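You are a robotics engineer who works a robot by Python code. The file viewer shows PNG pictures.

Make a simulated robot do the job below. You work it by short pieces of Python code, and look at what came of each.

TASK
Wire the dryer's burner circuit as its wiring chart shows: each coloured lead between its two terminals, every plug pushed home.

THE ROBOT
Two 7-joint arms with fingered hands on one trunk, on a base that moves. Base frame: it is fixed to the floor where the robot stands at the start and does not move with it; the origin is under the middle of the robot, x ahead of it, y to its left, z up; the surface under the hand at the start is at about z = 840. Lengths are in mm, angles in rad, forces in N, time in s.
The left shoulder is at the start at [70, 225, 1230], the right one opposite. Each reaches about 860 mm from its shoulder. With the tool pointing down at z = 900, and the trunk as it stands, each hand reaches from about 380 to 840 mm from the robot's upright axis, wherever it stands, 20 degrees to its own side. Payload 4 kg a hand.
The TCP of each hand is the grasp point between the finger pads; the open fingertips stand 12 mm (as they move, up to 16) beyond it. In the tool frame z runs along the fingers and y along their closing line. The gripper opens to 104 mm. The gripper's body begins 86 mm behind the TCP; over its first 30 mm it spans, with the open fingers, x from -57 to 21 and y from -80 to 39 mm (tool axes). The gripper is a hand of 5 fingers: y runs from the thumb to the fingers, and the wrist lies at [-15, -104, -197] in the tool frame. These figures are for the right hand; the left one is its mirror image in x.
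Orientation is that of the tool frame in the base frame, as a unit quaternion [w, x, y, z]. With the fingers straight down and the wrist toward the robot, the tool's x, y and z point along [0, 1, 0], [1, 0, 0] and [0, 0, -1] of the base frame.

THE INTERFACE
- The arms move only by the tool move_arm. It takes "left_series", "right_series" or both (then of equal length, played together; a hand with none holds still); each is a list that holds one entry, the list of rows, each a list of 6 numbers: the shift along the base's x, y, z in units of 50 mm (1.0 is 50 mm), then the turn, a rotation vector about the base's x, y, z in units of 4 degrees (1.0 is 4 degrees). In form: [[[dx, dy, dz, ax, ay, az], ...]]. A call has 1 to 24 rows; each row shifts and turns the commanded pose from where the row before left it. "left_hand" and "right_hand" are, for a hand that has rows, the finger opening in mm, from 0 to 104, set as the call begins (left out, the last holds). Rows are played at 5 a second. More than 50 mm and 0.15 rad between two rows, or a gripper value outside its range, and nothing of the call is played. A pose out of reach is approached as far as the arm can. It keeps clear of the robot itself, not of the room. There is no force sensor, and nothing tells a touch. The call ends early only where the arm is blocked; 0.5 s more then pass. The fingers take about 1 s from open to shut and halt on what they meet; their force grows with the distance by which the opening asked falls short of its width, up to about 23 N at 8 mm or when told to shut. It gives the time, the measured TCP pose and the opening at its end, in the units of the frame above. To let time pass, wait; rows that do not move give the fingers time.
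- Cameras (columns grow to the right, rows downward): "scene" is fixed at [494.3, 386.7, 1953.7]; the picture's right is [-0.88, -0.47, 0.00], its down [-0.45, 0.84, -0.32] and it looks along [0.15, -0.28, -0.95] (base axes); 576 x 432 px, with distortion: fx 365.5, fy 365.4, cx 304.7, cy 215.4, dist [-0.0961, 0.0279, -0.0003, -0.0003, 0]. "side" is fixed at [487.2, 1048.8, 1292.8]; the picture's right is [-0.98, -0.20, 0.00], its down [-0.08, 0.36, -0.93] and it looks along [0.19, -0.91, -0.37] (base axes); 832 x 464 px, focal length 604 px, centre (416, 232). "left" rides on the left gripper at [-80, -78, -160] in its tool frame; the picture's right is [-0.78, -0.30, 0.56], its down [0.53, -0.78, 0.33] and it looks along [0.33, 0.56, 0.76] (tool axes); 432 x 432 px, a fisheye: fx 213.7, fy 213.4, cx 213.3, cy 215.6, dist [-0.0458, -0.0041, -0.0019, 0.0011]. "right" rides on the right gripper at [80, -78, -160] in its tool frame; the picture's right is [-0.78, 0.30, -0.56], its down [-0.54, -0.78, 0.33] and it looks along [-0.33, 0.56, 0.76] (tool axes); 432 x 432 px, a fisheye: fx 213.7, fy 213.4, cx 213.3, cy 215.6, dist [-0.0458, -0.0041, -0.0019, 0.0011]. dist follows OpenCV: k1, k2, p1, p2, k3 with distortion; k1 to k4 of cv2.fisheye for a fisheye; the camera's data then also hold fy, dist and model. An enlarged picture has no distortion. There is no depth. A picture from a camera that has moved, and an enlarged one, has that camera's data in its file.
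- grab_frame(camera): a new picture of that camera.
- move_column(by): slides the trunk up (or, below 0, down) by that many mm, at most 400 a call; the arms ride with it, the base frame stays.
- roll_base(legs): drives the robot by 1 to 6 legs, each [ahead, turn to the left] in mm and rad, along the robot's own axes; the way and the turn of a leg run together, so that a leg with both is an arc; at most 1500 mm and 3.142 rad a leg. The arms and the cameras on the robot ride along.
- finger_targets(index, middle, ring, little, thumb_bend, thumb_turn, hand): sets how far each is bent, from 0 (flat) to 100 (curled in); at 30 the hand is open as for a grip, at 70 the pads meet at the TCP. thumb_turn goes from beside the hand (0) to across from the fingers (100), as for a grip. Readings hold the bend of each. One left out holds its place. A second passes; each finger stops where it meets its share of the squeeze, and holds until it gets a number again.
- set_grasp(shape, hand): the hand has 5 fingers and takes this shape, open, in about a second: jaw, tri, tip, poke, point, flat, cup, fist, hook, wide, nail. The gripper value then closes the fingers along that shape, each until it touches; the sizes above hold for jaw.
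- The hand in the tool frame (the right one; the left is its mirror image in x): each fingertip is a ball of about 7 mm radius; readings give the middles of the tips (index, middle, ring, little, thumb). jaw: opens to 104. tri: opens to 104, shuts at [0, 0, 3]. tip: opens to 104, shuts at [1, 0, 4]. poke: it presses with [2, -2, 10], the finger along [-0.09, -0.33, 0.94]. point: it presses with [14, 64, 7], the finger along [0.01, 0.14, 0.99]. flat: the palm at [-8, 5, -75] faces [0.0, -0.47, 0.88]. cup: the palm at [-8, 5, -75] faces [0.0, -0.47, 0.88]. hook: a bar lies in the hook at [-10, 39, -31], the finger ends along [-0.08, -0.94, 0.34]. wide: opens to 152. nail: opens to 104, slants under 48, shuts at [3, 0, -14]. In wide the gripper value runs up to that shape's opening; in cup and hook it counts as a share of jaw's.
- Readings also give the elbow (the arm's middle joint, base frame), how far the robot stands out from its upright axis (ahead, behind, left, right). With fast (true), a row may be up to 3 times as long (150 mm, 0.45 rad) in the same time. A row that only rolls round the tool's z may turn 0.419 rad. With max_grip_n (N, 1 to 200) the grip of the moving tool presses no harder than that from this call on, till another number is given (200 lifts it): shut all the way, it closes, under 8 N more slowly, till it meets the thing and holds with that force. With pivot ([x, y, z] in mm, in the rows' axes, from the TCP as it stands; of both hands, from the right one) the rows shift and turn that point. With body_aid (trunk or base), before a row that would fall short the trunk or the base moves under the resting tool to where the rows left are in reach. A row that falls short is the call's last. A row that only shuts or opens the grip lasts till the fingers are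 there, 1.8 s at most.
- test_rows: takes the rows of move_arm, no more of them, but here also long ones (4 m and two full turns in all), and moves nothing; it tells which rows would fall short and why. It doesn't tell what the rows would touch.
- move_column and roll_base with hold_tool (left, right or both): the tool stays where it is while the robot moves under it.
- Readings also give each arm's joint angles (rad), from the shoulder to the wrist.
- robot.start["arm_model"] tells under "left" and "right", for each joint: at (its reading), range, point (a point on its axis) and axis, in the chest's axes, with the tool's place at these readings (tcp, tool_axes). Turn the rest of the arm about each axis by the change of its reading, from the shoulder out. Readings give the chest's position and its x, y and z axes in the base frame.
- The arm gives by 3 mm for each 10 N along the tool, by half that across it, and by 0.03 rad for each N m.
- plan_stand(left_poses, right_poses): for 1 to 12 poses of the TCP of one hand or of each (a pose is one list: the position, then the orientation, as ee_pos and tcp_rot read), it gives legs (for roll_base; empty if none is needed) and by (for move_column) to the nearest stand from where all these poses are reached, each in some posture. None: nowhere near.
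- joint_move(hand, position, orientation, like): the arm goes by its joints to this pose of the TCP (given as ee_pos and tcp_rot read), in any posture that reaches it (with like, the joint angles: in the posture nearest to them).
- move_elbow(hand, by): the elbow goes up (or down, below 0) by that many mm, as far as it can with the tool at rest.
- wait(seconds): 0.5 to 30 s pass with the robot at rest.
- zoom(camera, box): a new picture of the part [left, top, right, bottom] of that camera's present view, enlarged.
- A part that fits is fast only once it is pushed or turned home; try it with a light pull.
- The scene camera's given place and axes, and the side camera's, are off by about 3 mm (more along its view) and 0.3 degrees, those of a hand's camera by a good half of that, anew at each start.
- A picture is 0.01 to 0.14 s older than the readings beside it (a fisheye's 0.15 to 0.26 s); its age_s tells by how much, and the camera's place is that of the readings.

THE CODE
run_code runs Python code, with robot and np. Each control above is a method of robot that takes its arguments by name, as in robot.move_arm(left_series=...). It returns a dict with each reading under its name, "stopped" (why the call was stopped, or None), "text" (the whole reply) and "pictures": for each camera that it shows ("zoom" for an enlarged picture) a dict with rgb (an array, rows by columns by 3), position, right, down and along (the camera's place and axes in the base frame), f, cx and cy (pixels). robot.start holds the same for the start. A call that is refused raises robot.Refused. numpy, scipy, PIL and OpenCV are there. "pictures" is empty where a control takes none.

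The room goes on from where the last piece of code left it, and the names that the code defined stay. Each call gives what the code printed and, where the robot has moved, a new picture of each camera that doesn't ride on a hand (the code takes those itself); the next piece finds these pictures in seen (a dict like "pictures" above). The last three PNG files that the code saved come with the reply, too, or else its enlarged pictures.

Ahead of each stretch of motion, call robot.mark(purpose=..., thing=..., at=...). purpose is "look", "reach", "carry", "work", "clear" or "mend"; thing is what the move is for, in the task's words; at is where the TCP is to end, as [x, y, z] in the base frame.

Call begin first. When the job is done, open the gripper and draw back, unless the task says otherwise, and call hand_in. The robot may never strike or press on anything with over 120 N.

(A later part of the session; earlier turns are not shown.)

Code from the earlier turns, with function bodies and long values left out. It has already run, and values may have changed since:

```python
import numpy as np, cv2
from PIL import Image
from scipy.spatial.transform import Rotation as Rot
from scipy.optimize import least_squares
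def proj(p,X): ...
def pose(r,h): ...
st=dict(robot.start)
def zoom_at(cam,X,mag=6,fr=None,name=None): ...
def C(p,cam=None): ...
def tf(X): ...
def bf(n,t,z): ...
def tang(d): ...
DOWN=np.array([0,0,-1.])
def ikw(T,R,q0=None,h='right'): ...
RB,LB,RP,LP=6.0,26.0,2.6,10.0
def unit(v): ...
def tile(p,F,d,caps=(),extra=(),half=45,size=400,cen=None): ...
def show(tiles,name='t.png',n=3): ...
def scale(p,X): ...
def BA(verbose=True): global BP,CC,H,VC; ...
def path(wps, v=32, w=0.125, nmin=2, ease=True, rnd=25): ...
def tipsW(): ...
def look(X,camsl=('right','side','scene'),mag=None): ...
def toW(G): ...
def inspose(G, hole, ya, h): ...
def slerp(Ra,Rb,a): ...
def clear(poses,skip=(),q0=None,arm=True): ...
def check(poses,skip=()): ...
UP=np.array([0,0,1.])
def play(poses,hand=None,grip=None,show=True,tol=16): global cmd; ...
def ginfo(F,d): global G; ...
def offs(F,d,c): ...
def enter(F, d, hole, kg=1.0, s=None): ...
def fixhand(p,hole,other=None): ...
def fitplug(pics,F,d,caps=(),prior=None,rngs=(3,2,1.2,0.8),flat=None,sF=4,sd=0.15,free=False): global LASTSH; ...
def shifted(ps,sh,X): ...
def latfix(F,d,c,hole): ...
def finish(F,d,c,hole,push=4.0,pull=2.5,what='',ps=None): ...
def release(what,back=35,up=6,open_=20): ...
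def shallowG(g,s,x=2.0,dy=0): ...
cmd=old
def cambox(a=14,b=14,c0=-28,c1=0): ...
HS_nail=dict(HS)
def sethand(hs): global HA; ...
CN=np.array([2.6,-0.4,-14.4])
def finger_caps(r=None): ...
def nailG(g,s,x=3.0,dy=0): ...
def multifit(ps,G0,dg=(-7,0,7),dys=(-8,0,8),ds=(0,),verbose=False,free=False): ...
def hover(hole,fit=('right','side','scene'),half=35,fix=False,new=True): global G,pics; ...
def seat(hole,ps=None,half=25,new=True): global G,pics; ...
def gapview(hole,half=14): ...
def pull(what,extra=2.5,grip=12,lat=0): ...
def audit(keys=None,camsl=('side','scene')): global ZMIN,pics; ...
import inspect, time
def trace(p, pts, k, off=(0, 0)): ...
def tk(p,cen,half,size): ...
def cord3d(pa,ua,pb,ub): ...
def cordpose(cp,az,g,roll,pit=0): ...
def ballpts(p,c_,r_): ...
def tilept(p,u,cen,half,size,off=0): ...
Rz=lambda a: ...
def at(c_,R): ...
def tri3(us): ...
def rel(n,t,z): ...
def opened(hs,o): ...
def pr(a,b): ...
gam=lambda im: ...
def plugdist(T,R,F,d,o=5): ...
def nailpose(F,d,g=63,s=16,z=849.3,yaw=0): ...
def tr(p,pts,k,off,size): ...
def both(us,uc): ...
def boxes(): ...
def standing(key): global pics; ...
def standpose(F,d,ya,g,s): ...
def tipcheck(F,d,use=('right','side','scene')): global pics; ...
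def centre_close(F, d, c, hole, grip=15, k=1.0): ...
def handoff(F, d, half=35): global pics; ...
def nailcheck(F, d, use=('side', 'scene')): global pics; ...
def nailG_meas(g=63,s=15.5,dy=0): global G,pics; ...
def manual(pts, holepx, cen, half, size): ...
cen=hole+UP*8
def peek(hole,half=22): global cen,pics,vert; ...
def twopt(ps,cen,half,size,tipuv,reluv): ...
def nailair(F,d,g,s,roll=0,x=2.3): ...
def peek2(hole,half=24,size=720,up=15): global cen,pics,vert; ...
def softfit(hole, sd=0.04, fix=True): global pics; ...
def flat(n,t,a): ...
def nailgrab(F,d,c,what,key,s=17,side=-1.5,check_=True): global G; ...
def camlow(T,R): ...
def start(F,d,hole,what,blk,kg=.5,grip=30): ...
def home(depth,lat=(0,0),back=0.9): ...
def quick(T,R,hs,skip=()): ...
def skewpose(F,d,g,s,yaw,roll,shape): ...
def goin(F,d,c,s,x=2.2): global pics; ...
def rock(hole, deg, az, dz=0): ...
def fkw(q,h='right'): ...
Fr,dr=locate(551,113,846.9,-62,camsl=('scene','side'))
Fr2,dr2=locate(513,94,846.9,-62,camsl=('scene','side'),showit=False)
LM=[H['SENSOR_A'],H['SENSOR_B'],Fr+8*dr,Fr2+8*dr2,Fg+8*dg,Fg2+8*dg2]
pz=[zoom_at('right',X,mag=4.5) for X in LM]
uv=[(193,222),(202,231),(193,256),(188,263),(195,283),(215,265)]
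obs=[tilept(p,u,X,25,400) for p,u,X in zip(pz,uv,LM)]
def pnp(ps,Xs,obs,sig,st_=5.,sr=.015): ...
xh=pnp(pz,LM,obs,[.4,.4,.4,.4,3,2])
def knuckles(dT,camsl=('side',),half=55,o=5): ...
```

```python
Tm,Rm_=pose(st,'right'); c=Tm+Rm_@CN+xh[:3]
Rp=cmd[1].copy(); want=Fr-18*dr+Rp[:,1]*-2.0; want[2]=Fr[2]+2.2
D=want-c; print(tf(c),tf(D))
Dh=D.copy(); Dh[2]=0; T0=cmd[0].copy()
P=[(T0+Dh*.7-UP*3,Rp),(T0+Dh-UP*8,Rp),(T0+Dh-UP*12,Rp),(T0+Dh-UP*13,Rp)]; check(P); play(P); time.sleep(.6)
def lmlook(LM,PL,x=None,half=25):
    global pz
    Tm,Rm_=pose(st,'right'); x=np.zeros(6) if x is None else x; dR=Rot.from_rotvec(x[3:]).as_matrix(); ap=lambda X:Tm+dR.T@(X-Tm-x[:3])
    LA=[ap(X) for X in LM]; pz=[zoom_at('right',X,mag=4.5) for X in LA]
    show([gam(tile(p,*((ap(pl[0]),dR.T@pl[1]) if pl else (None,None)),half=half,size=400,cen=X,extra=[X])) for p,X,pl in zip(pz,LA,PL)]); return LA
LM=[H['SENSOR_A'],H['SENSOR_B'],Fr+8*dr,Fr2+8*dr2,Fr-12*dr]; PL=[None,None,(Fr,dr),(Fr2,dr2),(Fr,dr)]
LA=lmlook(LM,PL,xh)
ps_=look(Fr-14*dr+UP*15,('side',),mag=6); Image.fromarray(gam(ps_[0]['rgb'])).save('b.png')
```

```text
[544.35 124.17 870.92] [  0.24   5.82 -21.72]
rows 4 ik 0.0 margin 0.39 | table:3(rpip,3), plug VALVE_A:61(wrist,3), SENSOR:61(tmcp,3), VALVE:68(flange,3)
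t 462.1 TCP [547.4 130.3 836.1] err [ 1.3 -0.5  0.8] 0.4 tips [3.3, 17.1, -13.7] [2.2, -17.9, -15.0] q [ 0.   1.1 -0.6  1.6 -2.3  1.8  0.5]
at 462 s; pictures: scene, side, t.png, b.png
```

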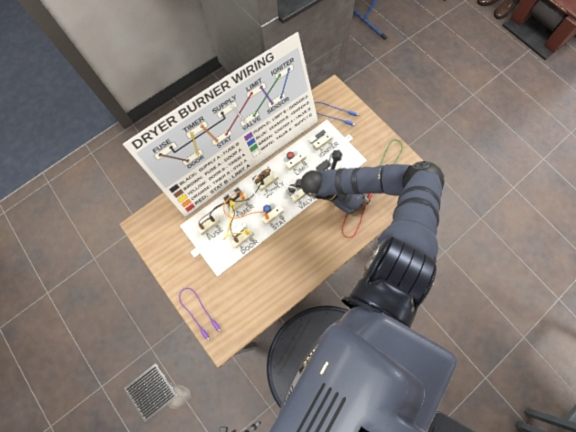

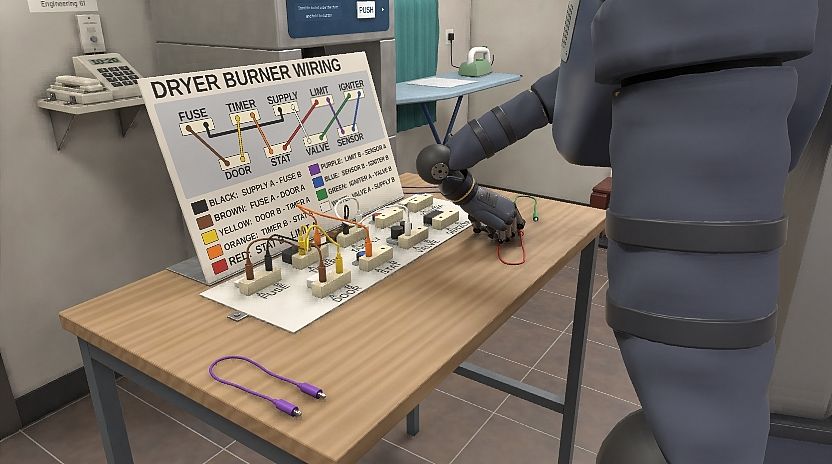

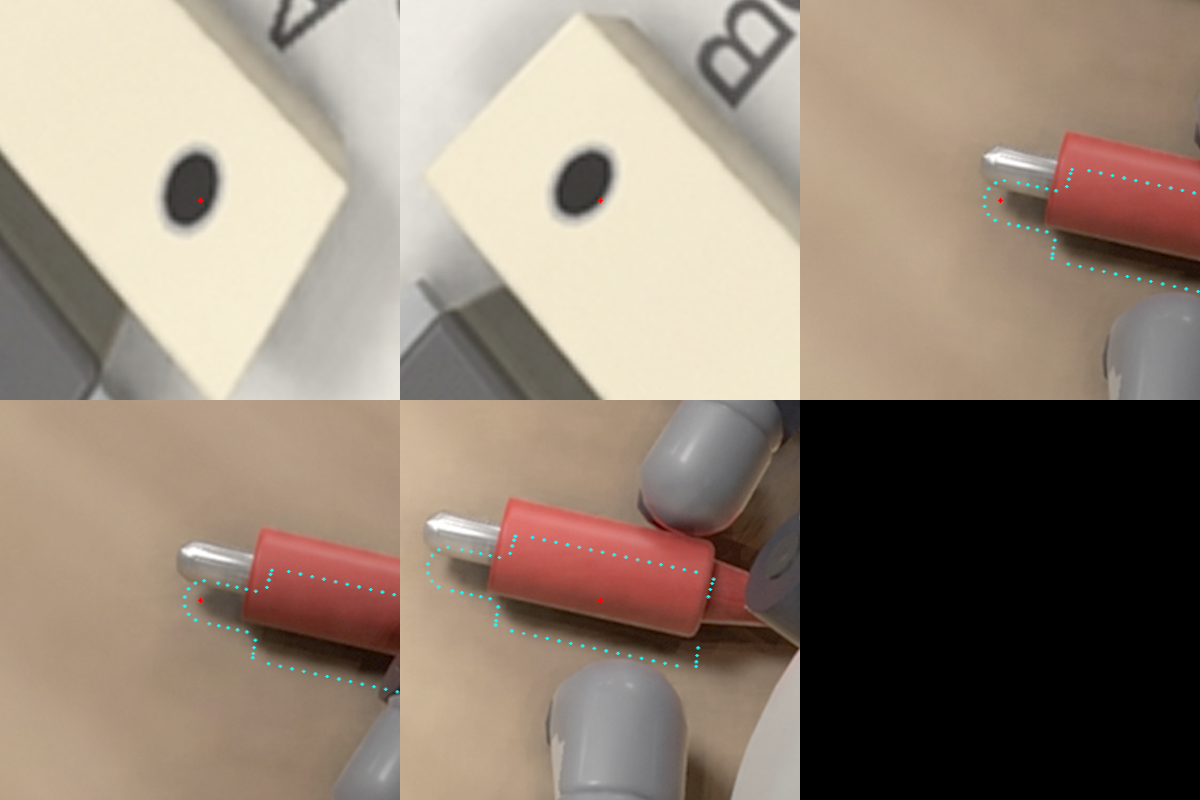

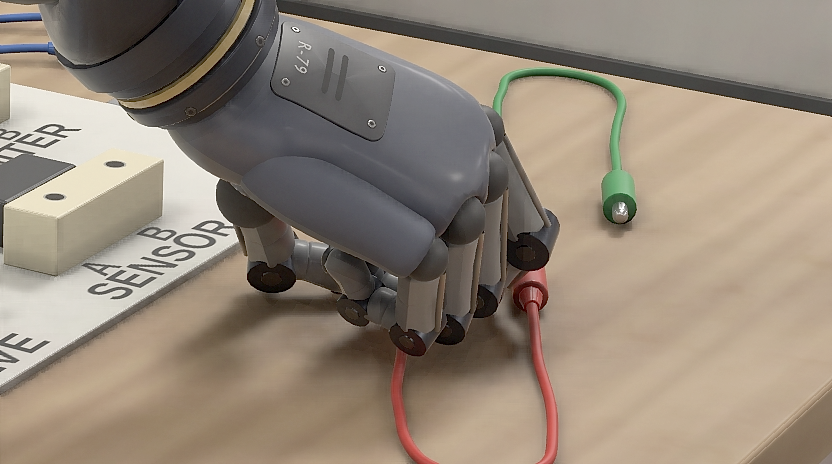

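```python
uv=[(191,188),(183,183),(197,164),(194,162)]
obs=[tilept(p,u,X,25,400) for p,u,X in zip(pz,uv,LA)]
xh2=pnp(pz[:4],LM[:4],obs,[.3,.3,.4,.4])
Tm,Rm_=pose(st,'right'); c=Tm+Rm_@CN+xh2[:3]; print(tf(c),tf(want)); offs(Fr,dr,c)
r=robot.zoom(camera='right',box=[170,200,270,300]); print(r['text'][:1500])
```

```text
hand true-read [-2.3  0.2  3.2] +- [0.2 0.3 0.6] rot [-0.19  0.14  0.1 ] res [-0.   0.1  0.1 -0.1 -0.3  0.1  0.2 -0.1]
[544.08 134.57 853.31] [544.59 129.99 849.2 ]
outward 5.9 y 3.6 s 22.1
3.96 times; it has an f, cx and cy of its own
at 462 s; pictures: 1271_zoom.png
```

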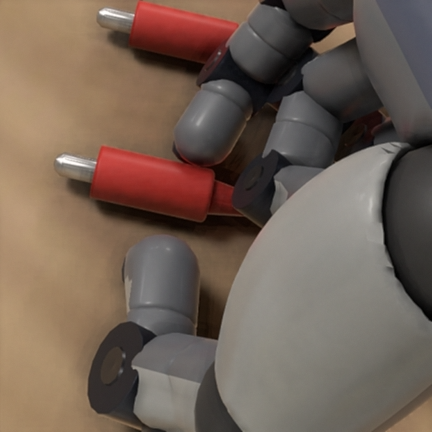

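```python
D=want-c; T0=cmd[0].copy(); D[2]+=.3
P=[(T0+D*[.6,.6,.4],Rp),(T0+D*[1,1,.9],Rp),(T0+D,Rp),(T0+D,Rp)]; play(P); time.sleep(.6)
LA=lmlook(LM,PL,xh2)
ps_=look(Fr-14*dr+UP*15,('side',),mag=6); Image.fromarray(gam(ps_[0]['rgb'])).save('b.png')
```

```text
t 463.0 TCP [548.  127.  833.7] err [1.4 0.8 2.2] 0.3 tips [3.3, 17.1, -13.7] [2.6, -17.8, -16.3] q [ 0.   1.1 -0.6  1.6 -2.3  1.8  0.5]
at 463 s; pictures: scene, side, t.png, b.png
```

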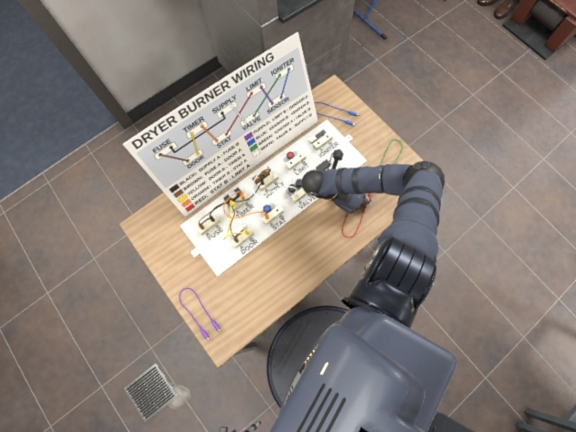

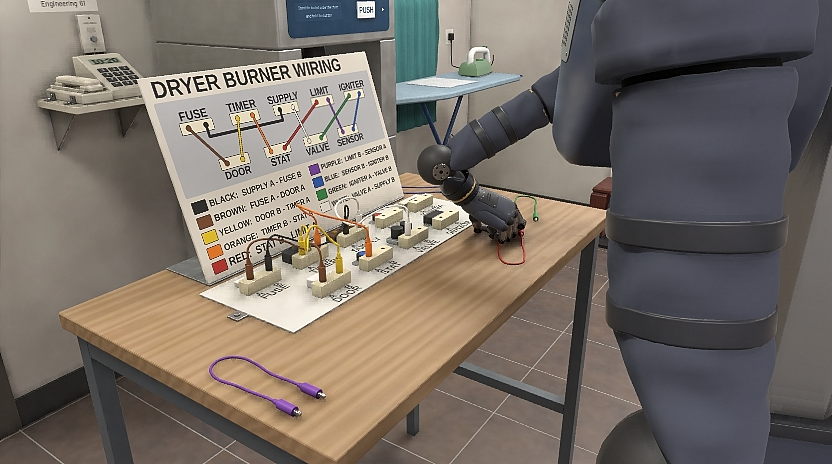

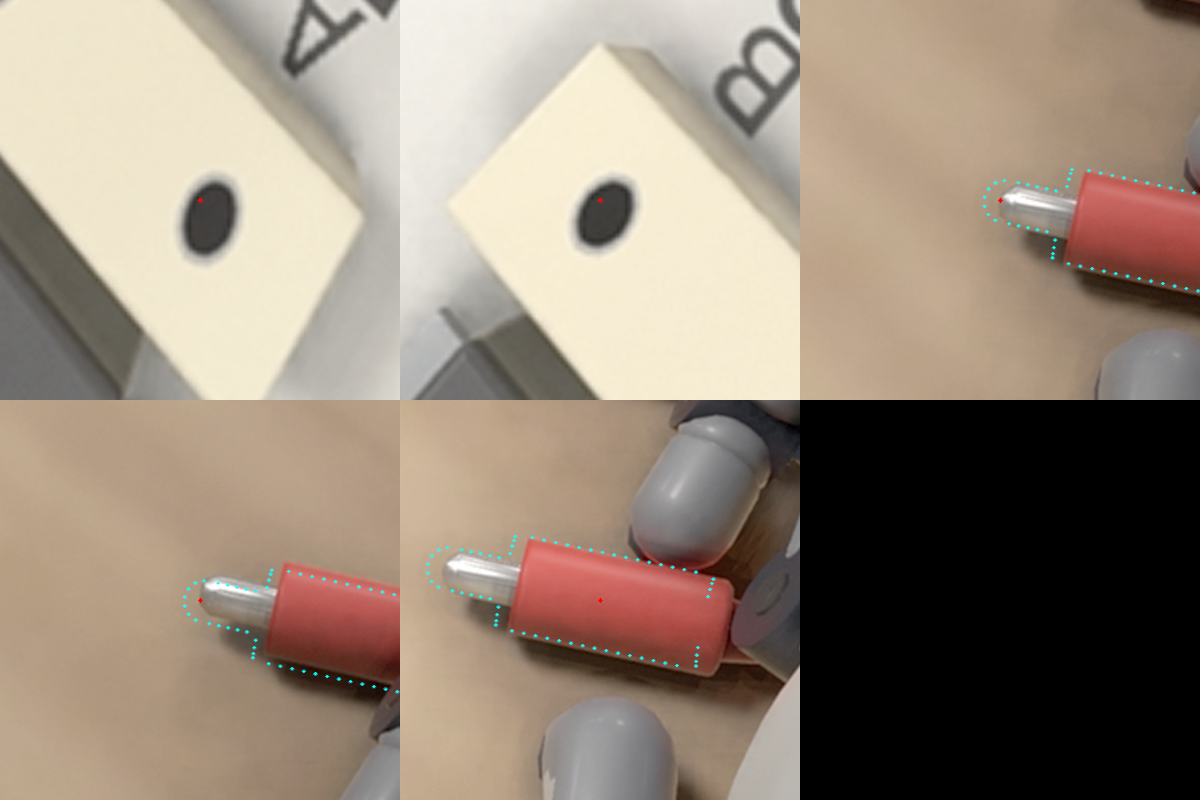

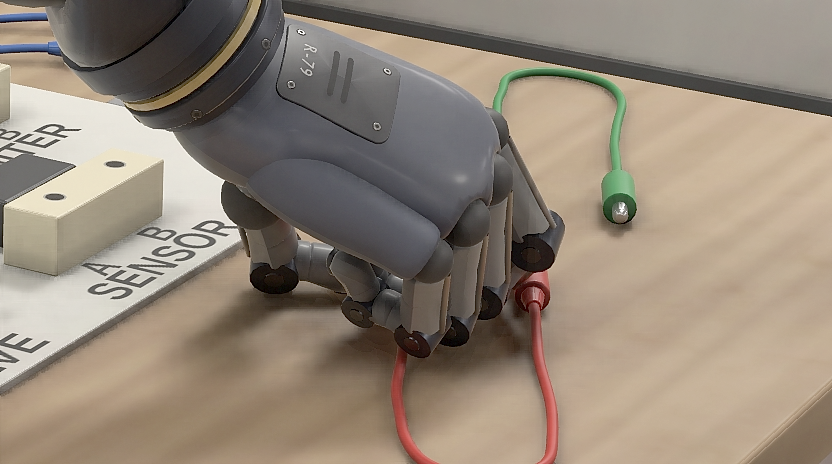

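```python
uv=[(209,218),(205,214),(216,205),(217,197)]
obs=[tilept(p,u,X,25,400) for p,u,X in zip(pz,uv,LA)]
xh3=pnp(pz[:4],LM[:4],obs,[.3,.3,.4,1])
Tm,Rm_=pose(st,'right'); c=Tm+Rm_@CN+xh3[:3]; print(tf(c),tf(want)); offs(Fr,dr,c)
Tg=cmd[0].copy(); key='LIMIT_A'; hole=H[key]
play([(Tg,Rp)]*5,hand=0,grip=5)
robot.mark(purpose='carry',thing='red plug to LIMIT A',at=list(hole+UP*25))
play([(Tg+UP*z,Rp) for z in(5,13,21,26)]+[(Tg+UP*26,Rp)]*2); time.sleep(.6)
F,d=nailG_meas(63,18,-4)
```

```text
hand true-read [-2.2 -2.1  1.4] +- [0.2 0.4 0.6] rot [ 0.01 -0.07  0.33] res [-0.1  0.1  0.1 -0.  -0.1 -0.2  0.   0.4]
[544.71 128.96 849.08] [544.59 129.99 849.2 ]
outward 1.8 y 1.6 s 16.8
t 464.8 TCP [548.3 126.4 834.5] err [1.6 0.3 3. ] 0.3 tips [3.2, 10.4, -14.0] [3.5, -12.9, -16.2] q [ 0.   1.1 -0.6  1.6 -2.3  1.8  0.5]
t 466.2 TCP [549.6 124.  860. ] err [ 2.9 -2.1  2.5] 0.3 tips [3.2, 10.4, -14.0] [3.5, -12.9, -16.2] q [-0.   1.1 -0.6  1.7 -2.3  1.9  0.6]
score 35 gamma 67.9 dy -9.5 s 16.6 outward 5.8 tip dist 23.3
(array([16.16, -4.78, -3.59]), array([ 0.91, -0.16,  0.37])) [0.39 3.68]
at 466 s; pictures: scene, side, t.png
```

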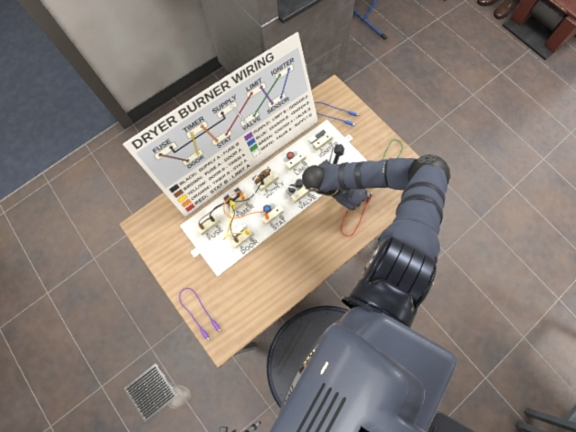

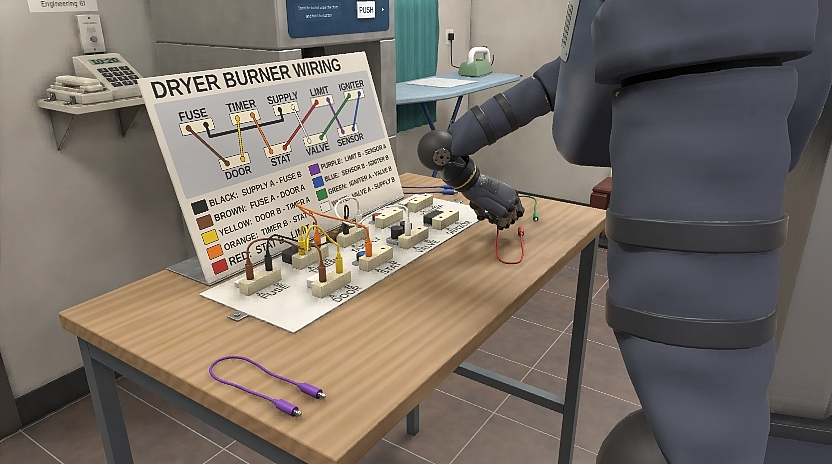

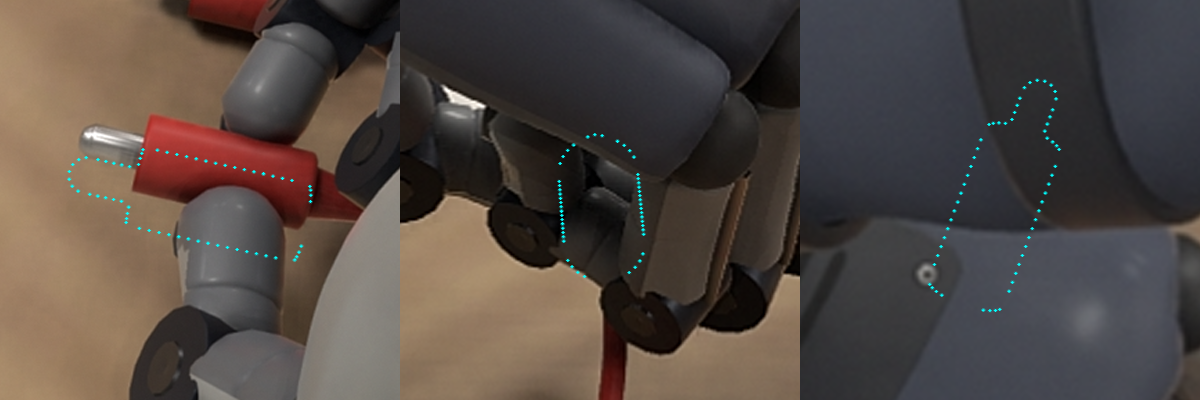

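```python
G=nailG(63,17.5,2.5,dy=-8); F,d=toW(G); pics=look(F-8*d,('right',))
F,d,n,e=fitplug(pics,F,d,caps=finger_caps(),sF=1.0,sd=.06); ginfo(F,d); print(n,e)
show([tile(pics[0],F,d,half=30,cen=F-10*d)])
for ya in (90,95,100,106):
    T_,R_=inspose(G,hole,ya,9); T2,R2=inspose(G,hole,ya,-10.5); print(ya,tf(T_).round(),camlow(T2,R2)); clear([(T2,R2)],skip=['LIMIT'],q0=np.array([-.3,.8,0,1.2,0,.4,-.7]))
```

```text
gamma 57.8 dy -5.2 s 15.9 outward 2.7 tip dist 23.3
[46] 0.08172765619000877
90 [770. 231. 897.] (np.float64(30.4), array([585., 160., 871.]), 601)
rows 1 ik 0.0 margin 0.96 | LIMITc:20(ttip,0), plug SUPPLY_B:26(ipip,0), SUPPLY:28(idip,0), plug VALVE_A:30(imcp,0)
95 [770. 232. 897.] (np.float64(30.4), array([592., 146., 871.]), 609)
rows 1 ik 0.0 margin 1.03 | LIMITc:19(ttip,0), SUPPLY:29(idip,0), plug VALVE_A:29(imcp,0), plug SUPPLY_B:30(ipip,0)
100 [769. 233. 897.] (np.float64(30.4), array([599., 131., 871.]), 619)
rows 1 ik 0.0 margin 1.1 | LIMITc:18(tip,0), VALVEc:28(ipip,0), plug VALVE_A:29(imcp,0), SUPPLY:29(idip,0)
106 [769. 235. 897.] (np.float64(30.4), array([611., 115., 871.]), 632)
rows 1 ik 0.0 margin 1.0 | LIMITc:16(tip,0), VALVEc:25(ipip,0), SENSOR:27(cam,0), SUPPLY:31(idip,0)
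at 466 s; pictures: t.png
```

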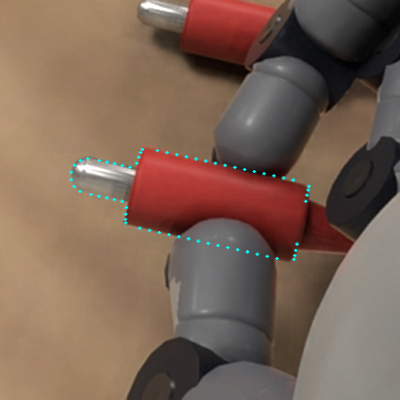

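```python
G=nailG(61,17,2.7,dy=-6)
Th,Rh=inspose(G,hole,100,9); T0,R0=cmd[0].copy(),cmd[1].copy()
Rv=inspose(G,hole,112,9)[1]
wps=[(bf(560,135,905),slerp(R0,Rv,.12)),(bf(640,180,945),slerp(R0,Rv,.75)),(bf(715,212,940),slerp(Rv,Rh,.5)),(Th+UP*22-Rh[:,2]*8,Rh),(Th,Rh)]
P=path(wps,v=26,w=0.12); check(P,skip=['LIMIT'])
q=np.array(st['right_joint angles'])
for T_,R_ in P:
    q,e,mg,el=ikw(T_,R_,q); print(tf(T_).round(),q.round(1),round(mg,2),camlow(T_,R_)[0],tf(T_+R_@(G[0]+LP*G[1])).round())
```

```text
rows 23 ik 0.0 margin 0.38 | LIMITc:37(tip,22), plug SUPPLY_B:37(idip,22), table:37(idip,0), plug VALVE_A:39(imcp,22)
[550. 128. 869.] [ 0.5  1.3 -1.2  1.7 -2.   1.6  0.7] 0.38 196.3 [561. 107. 879.]
[556. 132. 891.] [ 0.6  1.4 -1.3  1.7 -1.8  1.5  0.7] 0.46 220.5 [565. 109. 898.]
[563. 136. 905.] [ 0.6  1.4 -1.3  1.8 -1.7  1.5  0.7] 0.52 235.4 [570. 112. 910.]
[570. 140. 910.] [ 0.6  1.5 -1.3  1.7 -1.7  1.4  0.6] 0.59 239.7 [575. 115. 914.]
[577. 144. 913.] [ 0.6  1.5 -1.2  1.7 -1.6  1.3  0.6] 0.66 240.1 [580. 119. 915.]
[584. 148. 917.] [ 0.5  1.6 -1.2  1.7 -1.4  1.3  0.5] 0.74 238.5 [585. 123. 916.]
[591. 152. 921.] [ 0.4  1.6 -1.1  1.7 -1.3  1.2  0.5] 0.82 234.9 [591. 127. 918.]
[598. 156. 924.] [ 0.4  1.6 -1.1  1.6 -1.2  1.1  0.4] 0.88 229.4 [596. 131. 919.]
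[605. 160. 928.] [ 0.3  1.6 -1.1  1.6 -1.   1.   0.3] 0.91 224.8 [602. 136. 920.]
[612. 164. 931.] [ 0.3  1.7 -1.1  1.6 -0.9  1.   0.2] 0.91 214.6 [607. 141. 922.]
[619. 168. 935.] [ 0.3  1.7 -1.1  1.6 -0.7  1.   0.1] 0.89 203.1 [613. 146. 923.]
[627. 172. 938.] [ 0.2  1.7 -1.1  1.5 -0.5  0.9 -0. ] 0.89 190.6 [619. 152. 924.]
[634. 176. 942.] [ 0.2  1.7 -1.1  1.5 -0.3  0.9 -0.1] 0.89 177.3 [626. 158. 926.]
[643. 181. 944.] [ 0.2  1.7 -1.1  1.5 -0.1  0.9 -0.2] 0.9 162.6 [634. 164. 926.]
[656. 187. 944.] [ 0.2  1.6 -1.1  1.4  0.   0.9 -0.3] 0.92 146.3 [647. 173. 925.]
[671. 193. 943.] [ 0.2  1.6 -1.1  1.4  0.2  0.9 -0.4] 0.96 129.5 [661. 181. 922.]
[686. 200. 942.] [ 0.1  1.6 -1.1  1.4  0.3  0.9 -0.5] 1.0 112.8 [676. 190. 920.]
[701. 206. 941.] [ 0.1  1.5 -1.1  1.4  0.4  0.9 -0.5] 1.04 96.6 [691. 199. 918.]
[718. 213. 938.] [ 0.1  1.5 -1.1  1.4  0.5  0.9 -0.6] 1.09 83.1 [708. 208. 915.]
[738. 222. 933.] [ 0.1  1.4 -1.   1.3  0.5  0.9 -0.6] 1.14 74.4 [728. 217. 909.]
[757. 229. 922.] [ 0.1  1.4 -1.   1.3  0.5  0.8 -0.5] 1.2 63.5 [747. 225. 898.]
[766. 232. 908.] [ 0.2  1.3 -1.   1.2  0.4  0.8 -0.5] 1.2 49.9 [756. 229. 885.]
[768. 233. 900.] [ 0.2  1.3 -1.   1.2  0.4  0.8 -0.5] 1.17 41.4 [758. 229. 876.]
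at 466 s; pictures: scene, side
```

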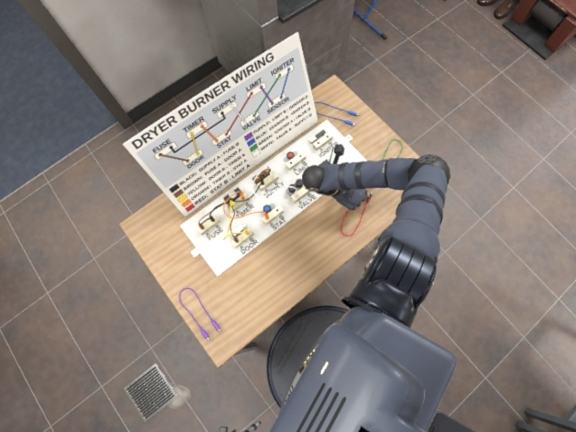

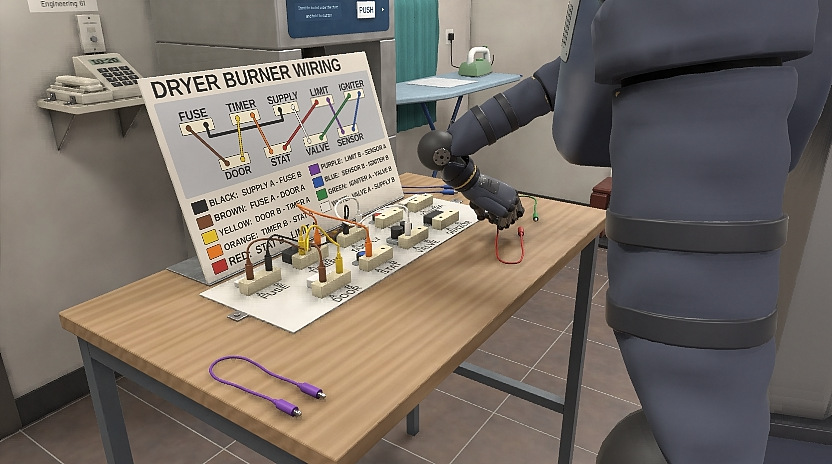

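```python
play(P,hand=0,grip=16); time.sleep(.6); peek2(hole)
```

```text
t 471.2 TCP [772.3 232.  902.9] err [ 4. -1.  3.] 0.1 tips [4.1, 7.7, -13.0] [3.2, -12.3, -15.4] q [ 0.1  1.3 -0.8  1.2  0.3  0.8 -0.4]
at 472 s; pictures: scene, side, u.png
```

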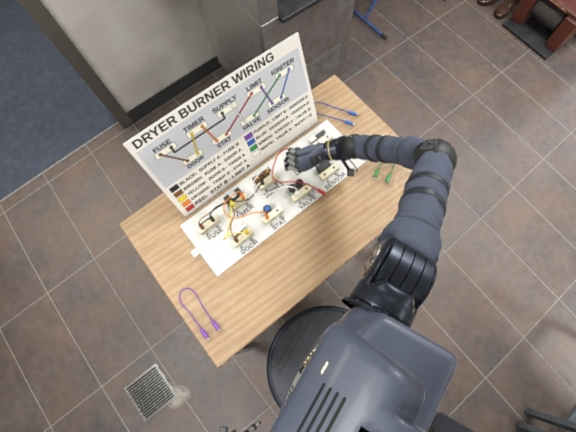

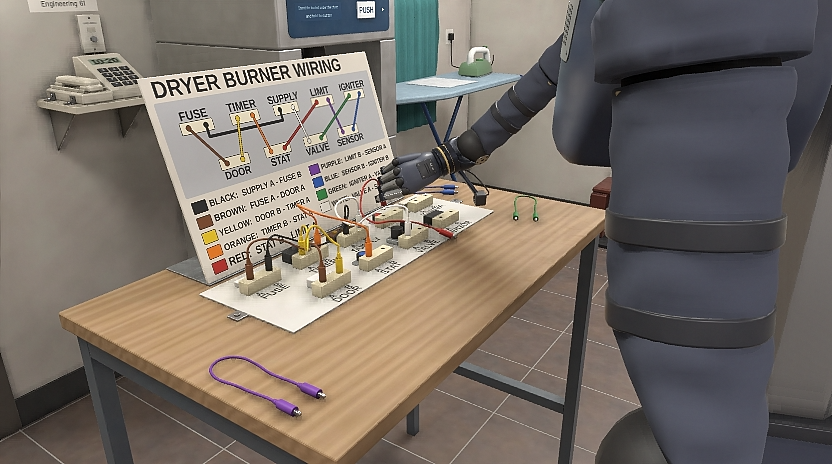

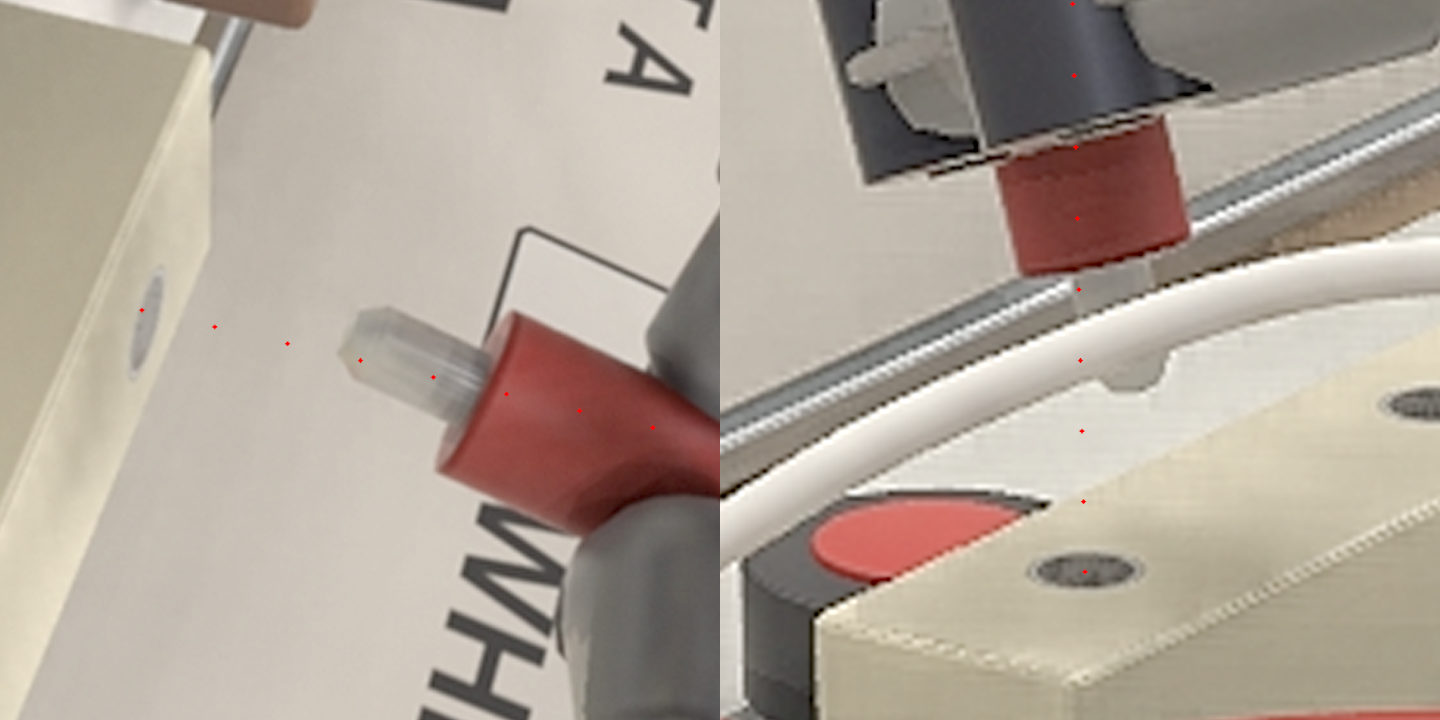

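```python
F,d,sh=manual([[(-10,(349,334)),(0,(477,390.5)),(9,(598,446))],[(-10,(1137,388)),(0,(1107,254)),(8.2,(1081,140))]],(147,323),cen,24,720)
print(sh); ginfo(F,d)
P_,Tc,Ra=enter(F,d,hole,kg=.5); print(tang(Ra[:,1]),tf(Ra[:,1]),tf(Ra[:,2]),camlow(Tc-UP*13,Ra)); clear([(Tc-UP*13,Ra)],skip=['LIMIT'])
pz=look(bf(680,260,880),('side','scene'),mag=3.5)
Image.fromarray(pz[0]['rgb']).save('b.png'); Image.fromarray(pz[1]['rgb']).save('c.png')
```

```text
tip-hole [-4.5 -0.4 13.2] tilt [15.5 -1.7] res [-0.6 -0.2  0.1  0.1  0.3 -0.   0.1  0.6 -0.1 -0.2 -0.1 -0.6 -0.4  0.2]
[0.37 0.89]
gamma 76.1 dy -1.4 s 16.3 outward 2.2 tip dist 20.0
101.28441335080754 [-0.2   0.98  0.03] [ 0.91  0.19 -0.36] (np.float64(-8.4), array([582., 109., 833.]), 620)
rows 1 ik 0.0 margin 1.04 | table:-7(cam,0), VALVEc:9(imcp,0), SENSORc:14(tb,0), LIMITc:15(tip,0)
at 472 s; pictures: b.png, c.png
```

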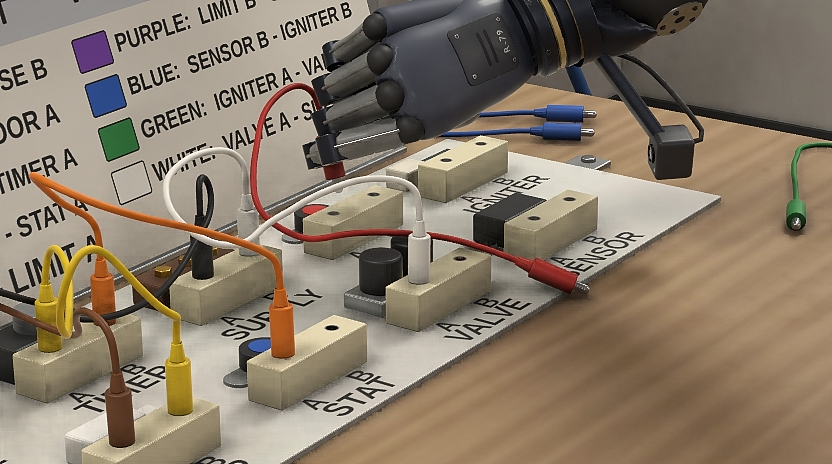

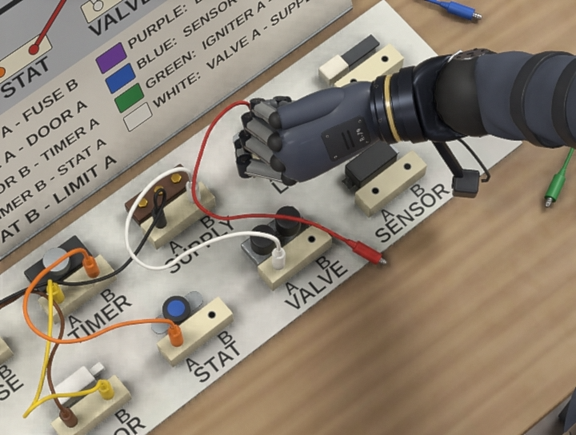

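```python
for kg in (0,.1,.2,.3):
    P_,Tc,Ra=enter(F,d,hole,kg=kg); print(kg,round(tang(Ra[:,1]),1),tf(Ra[:,1]).round(2),tf(Ra[:,2]).round(2),camlow(Tc-UP*8,Ra),camlow(Tc-UP*13,Ra))
print(camlow(*cmd), camlow(*pose(st,'right')))
print(np.array([tf(T_) for T_,R_ in P_]).round(1))
```

```text
0 101.6 [-0.2   0.98  0.03] [ 0.86  0.19 -0.48] (np.float64(20.1), array([599., 127., 861.]), 618) (np.float64(15.1), array([599., 127., 856.]), 618)
0.1 101.5 [-0.2   0.98  0.03] [ 0.87  0.19 -0.46] (np.float64(15.7), array([599., 128., 857.]), 619) (np.float64(10.7), array([599., 128., 852.]), 619)
0.2 101.5 [-0.2   0.98  0.03] [ 0.88  0.19 -0.44] (np.float64(11.2), array([600., 128., 852.]), 619) (np.float64(6.2), array([600., 128., 847.]), 619)
0.3 101.4 [-0.2   0.98  0.03] [ 0.89  0.19 -0.41] (np.float64(6.7), array([581., 109., 848.]), 619) (np.float64(1.7), array([581., 109., 843.]), 619)
(np.float64(41.4), array([598., 132., 882.]), 618) (np.float64(44.7), array([602., 131., 886.]), 622)
[[769.3 233.6 896.6]
 [770.1 234.2 893.4]
 [771.  234.9 890.2]
 [771.  234.9 890.2]
 [771.  234.9 887.7]
 [770.3 234.7 885.2]
 [767.9 234.3 883.7]
 [766.3 233.9 882.7]]
at 472 s; pictures: none, as the robot has not moved
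```

```python
r=robot.grab_frame(camera='right'); print(r['text'][:600]); print([k for k in r.keys()])
p=r['pictures']['right']; print(p.get('age_s'))
T,R=pose(st,'right'); print(tf(np.array(p['position'])-(cmd[0]+cmd[1]@np.array([80,-78,-160]))))
peek2(hole)
```

```text
taken
['stopped', 'text', 'taken', 'pictures']
0.254
[ 3.59 -0.44  3.48]
at 472 s; pictures: u.png
```

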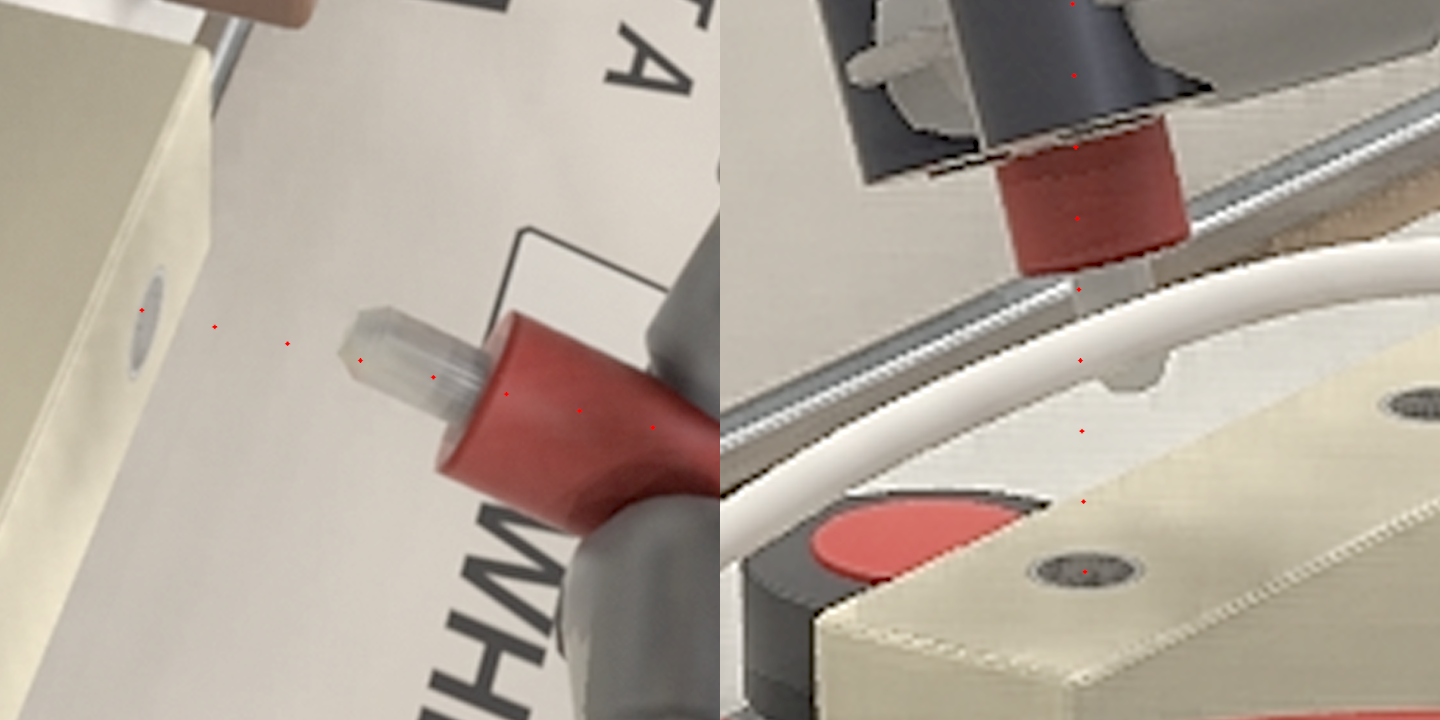

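```python
def aim(F,d,hole,kg,h=4,keep=2):
    # bring the pin's tip h mm over the socket; take out the side lean but for 'keep' degrees toward the thumb
    y=cmd[1][:,1].copy(); y[2]=0; y=unit(y); ly=np.degrees(np.arcsin(-d@y)); d2=unit(d+y*np.radians(max(ly,-keep) if ly<0 else 0))
    ax=np.cross(d2,DOWN); rv=ax/max(np.linalg.norm(ax),1e-9)*np.arccos(np.clip(d2@DOWN,-1,1)); rv=rv-(1-kg)*y*(rv@y); dR=Rot.from_rotvec(rv).as_matrix()
    return hole+UP*h+dR@(cmd[0]-(F+LP*d)),dR@cmd[1]
Ta,Ra=aim(F,d,hole,.15); print(camlow(Ta-UP*15,Ra))
P=path([(Ta,Ra)],v=4,w=0.05,ease=False)+[(Ta,Ra)]; check(P,skip=['LIMIT']); play(P); time.sleep(.6); peek2(hole,half=20,up=10)
```

```text
(np.float64(13.3), array([603., 132., 854.]), 622)
rows 4 ik 0.0 margin 1.14 | LIMITc:28(tip,2), table:29(cam,2), plug VALVE_A:30(imcp,2), plug SUPPLY_B:34(ipip,2)
t 472.7 TCP [774.4 232.9 892.2] err [ 2.4 -1.1  1. ] 0.2 tips [4.1, 7.7, -13.0] [3.2, -12.3, -15.4] q [ 0.1  1.2 -0.8  1.2  0.3  0.8 -0.5]
at 473 s; pictures: scene, side, u.png
```

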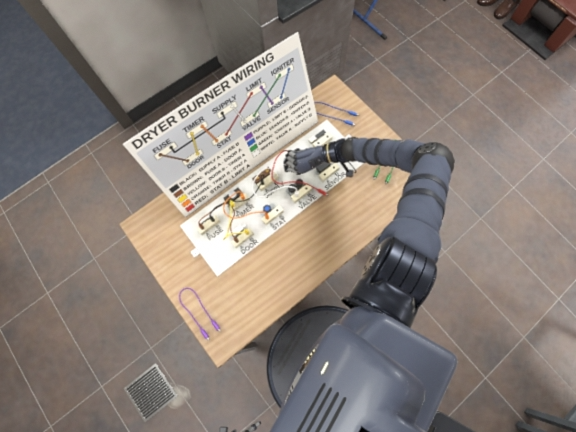

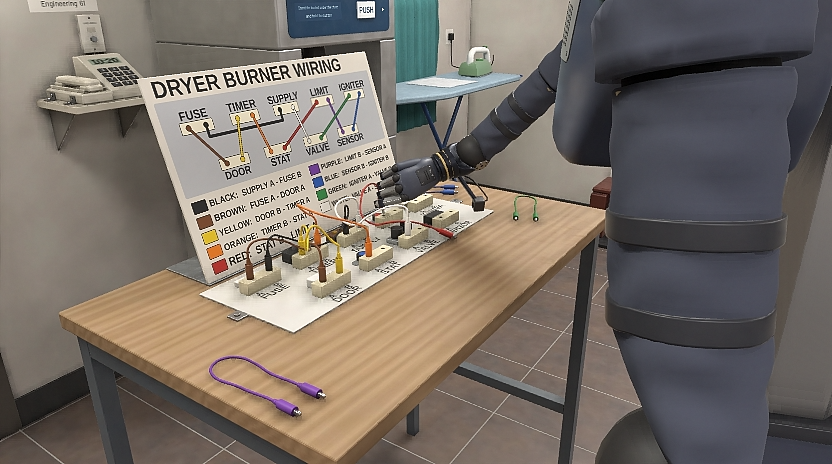

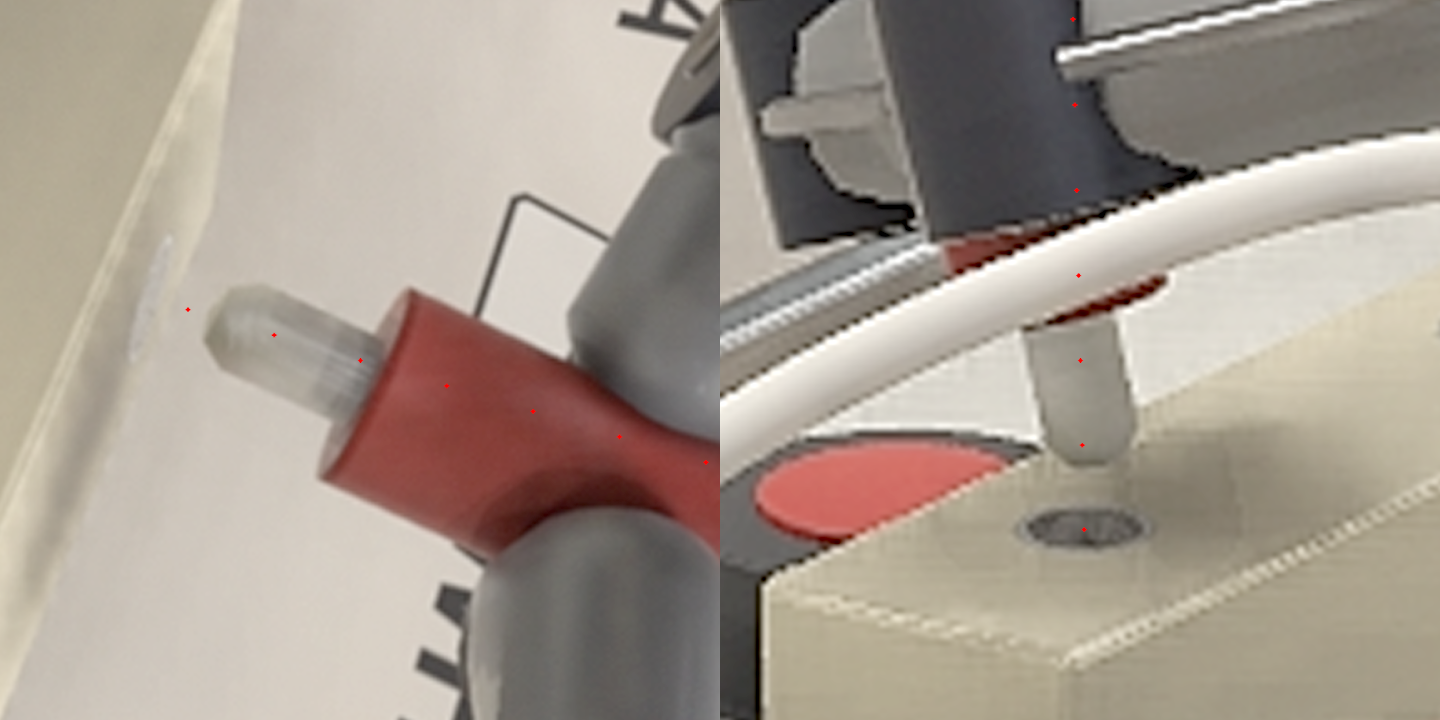

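```python
F,d,sh=manual([[(-10,(216,311)),(0,(365,385)),(8,(494,450))],[(-10,(1092,459)),(0,(1069,298))]],(150,298),cen,20,720)
def feed(F,d,hole,what,blk,grip=30,keep=2,deep=3):
    R=cmd[1]; tip=F+LP*d; Ta=cmd[0]+(hole-tip); tw=tipsW(); s=(F-(tw[0]+tw[1])/2)@d
    y=R[:,1].copy(); y[2]=0; y=unit(y); lat=d*(s+LP); lat[2]=0; lat-=y*(lat@y)
    h=(tip-hole)[2]; P=[(Ta+UP*max(h*.55,1.5),R),(Ta+UP*.3,R),(Ta-UP*2+lat*.1,R),(Ta-UP*3.3+lat*.45,R),(Ta-UP*4.3+lat*.8,R),(Ta-UP*5.5+lat,R),(Ta-UP*(4.5+deep)+lat,R),(Ta-UP*(5+deep)+lat,R),(Ta-UP*(5+deep)+lat,R)]
    c_=check(P,skip=[blk]); print('lat',tf(lat).round(1),'camera',camlow(P[-1][0]-UP*5,R)); assert c_>0
    robot.mark(purpose='work',thing='push the '+what,at=list(Ta-UP*12+lat))
    play(P,hand=0,grip=grip); time.sleep(.6); peek(hole)
feed(F,d,hole,'red plug into LIMIT A','LIMIT')
```

```text
tip-hole [-0.7 -0.2  3.5] tilt [11.6 -3.3] res [-0.3 -0.   0.4  0.3  0.4  0.1  0.1  0.7 -0.1 -0.1 -0.3  0.2]
rows 9 ik 0.0 margin 1.1 | table:17(cam,7), LIMITc:20(tip,7), plug VALVE_A:23(imcp,7), VALVEc:24(ipip,7)
lat [-4.6 -0.8  0. ] camera (np.float64(11.8), array([599., 132., 853.]), 618)
t 474.6 TCP [772.3 232.5 884.3] err [ 4.1 -0.9  4.6] 0.3 tips [4.1, 7.7, -13.0] [2.8, -11.5, -15.0] q [ 0.1  1.2 -0.8  1.1  0.3  0.8 -0.5]
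at 475 s; pictures: scene, side, t.png
```

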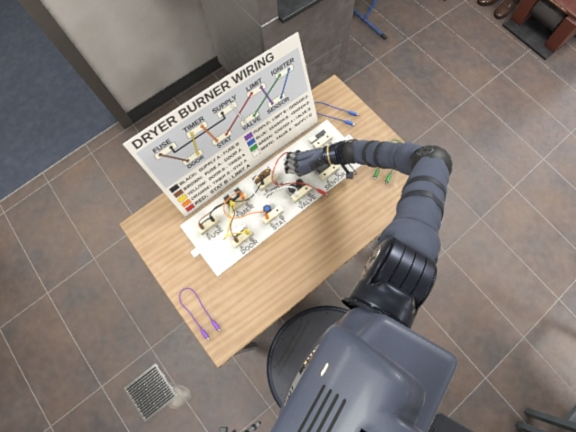

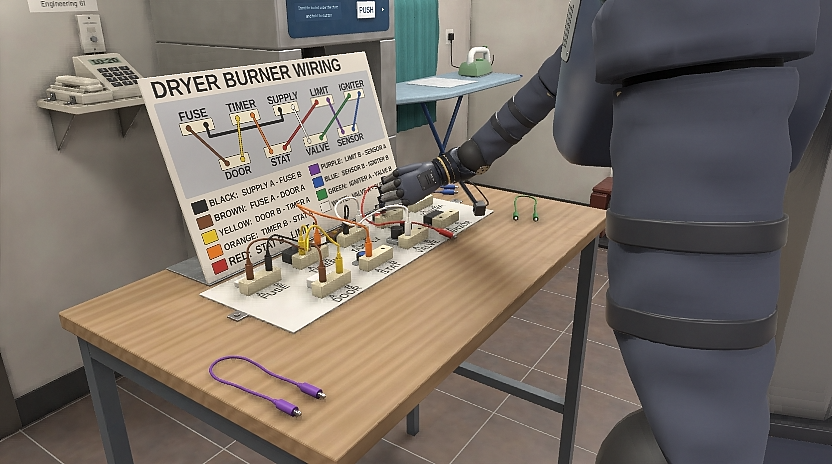

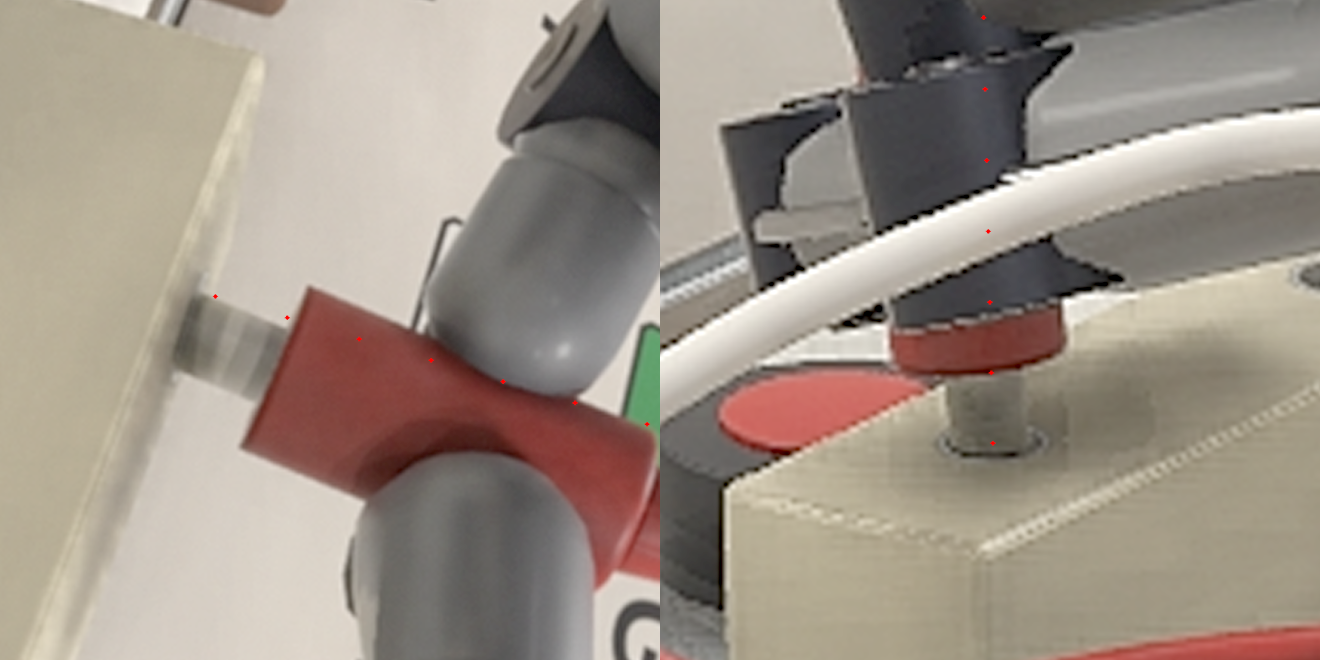

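```python
home(8,back=2.8)
```

```text
t 476.1 TCP [769.3 232.9 877.6] err [3.9 0.1 5.9] 0.3 tips [4.1, 7.7, -13.0] [2.8, -11.5, -15.0] q [ 0.1  1.2 -0.8  1.1  0.3  0.8 -0.5]
at 476 s; pictures: scene, side, t.png
```

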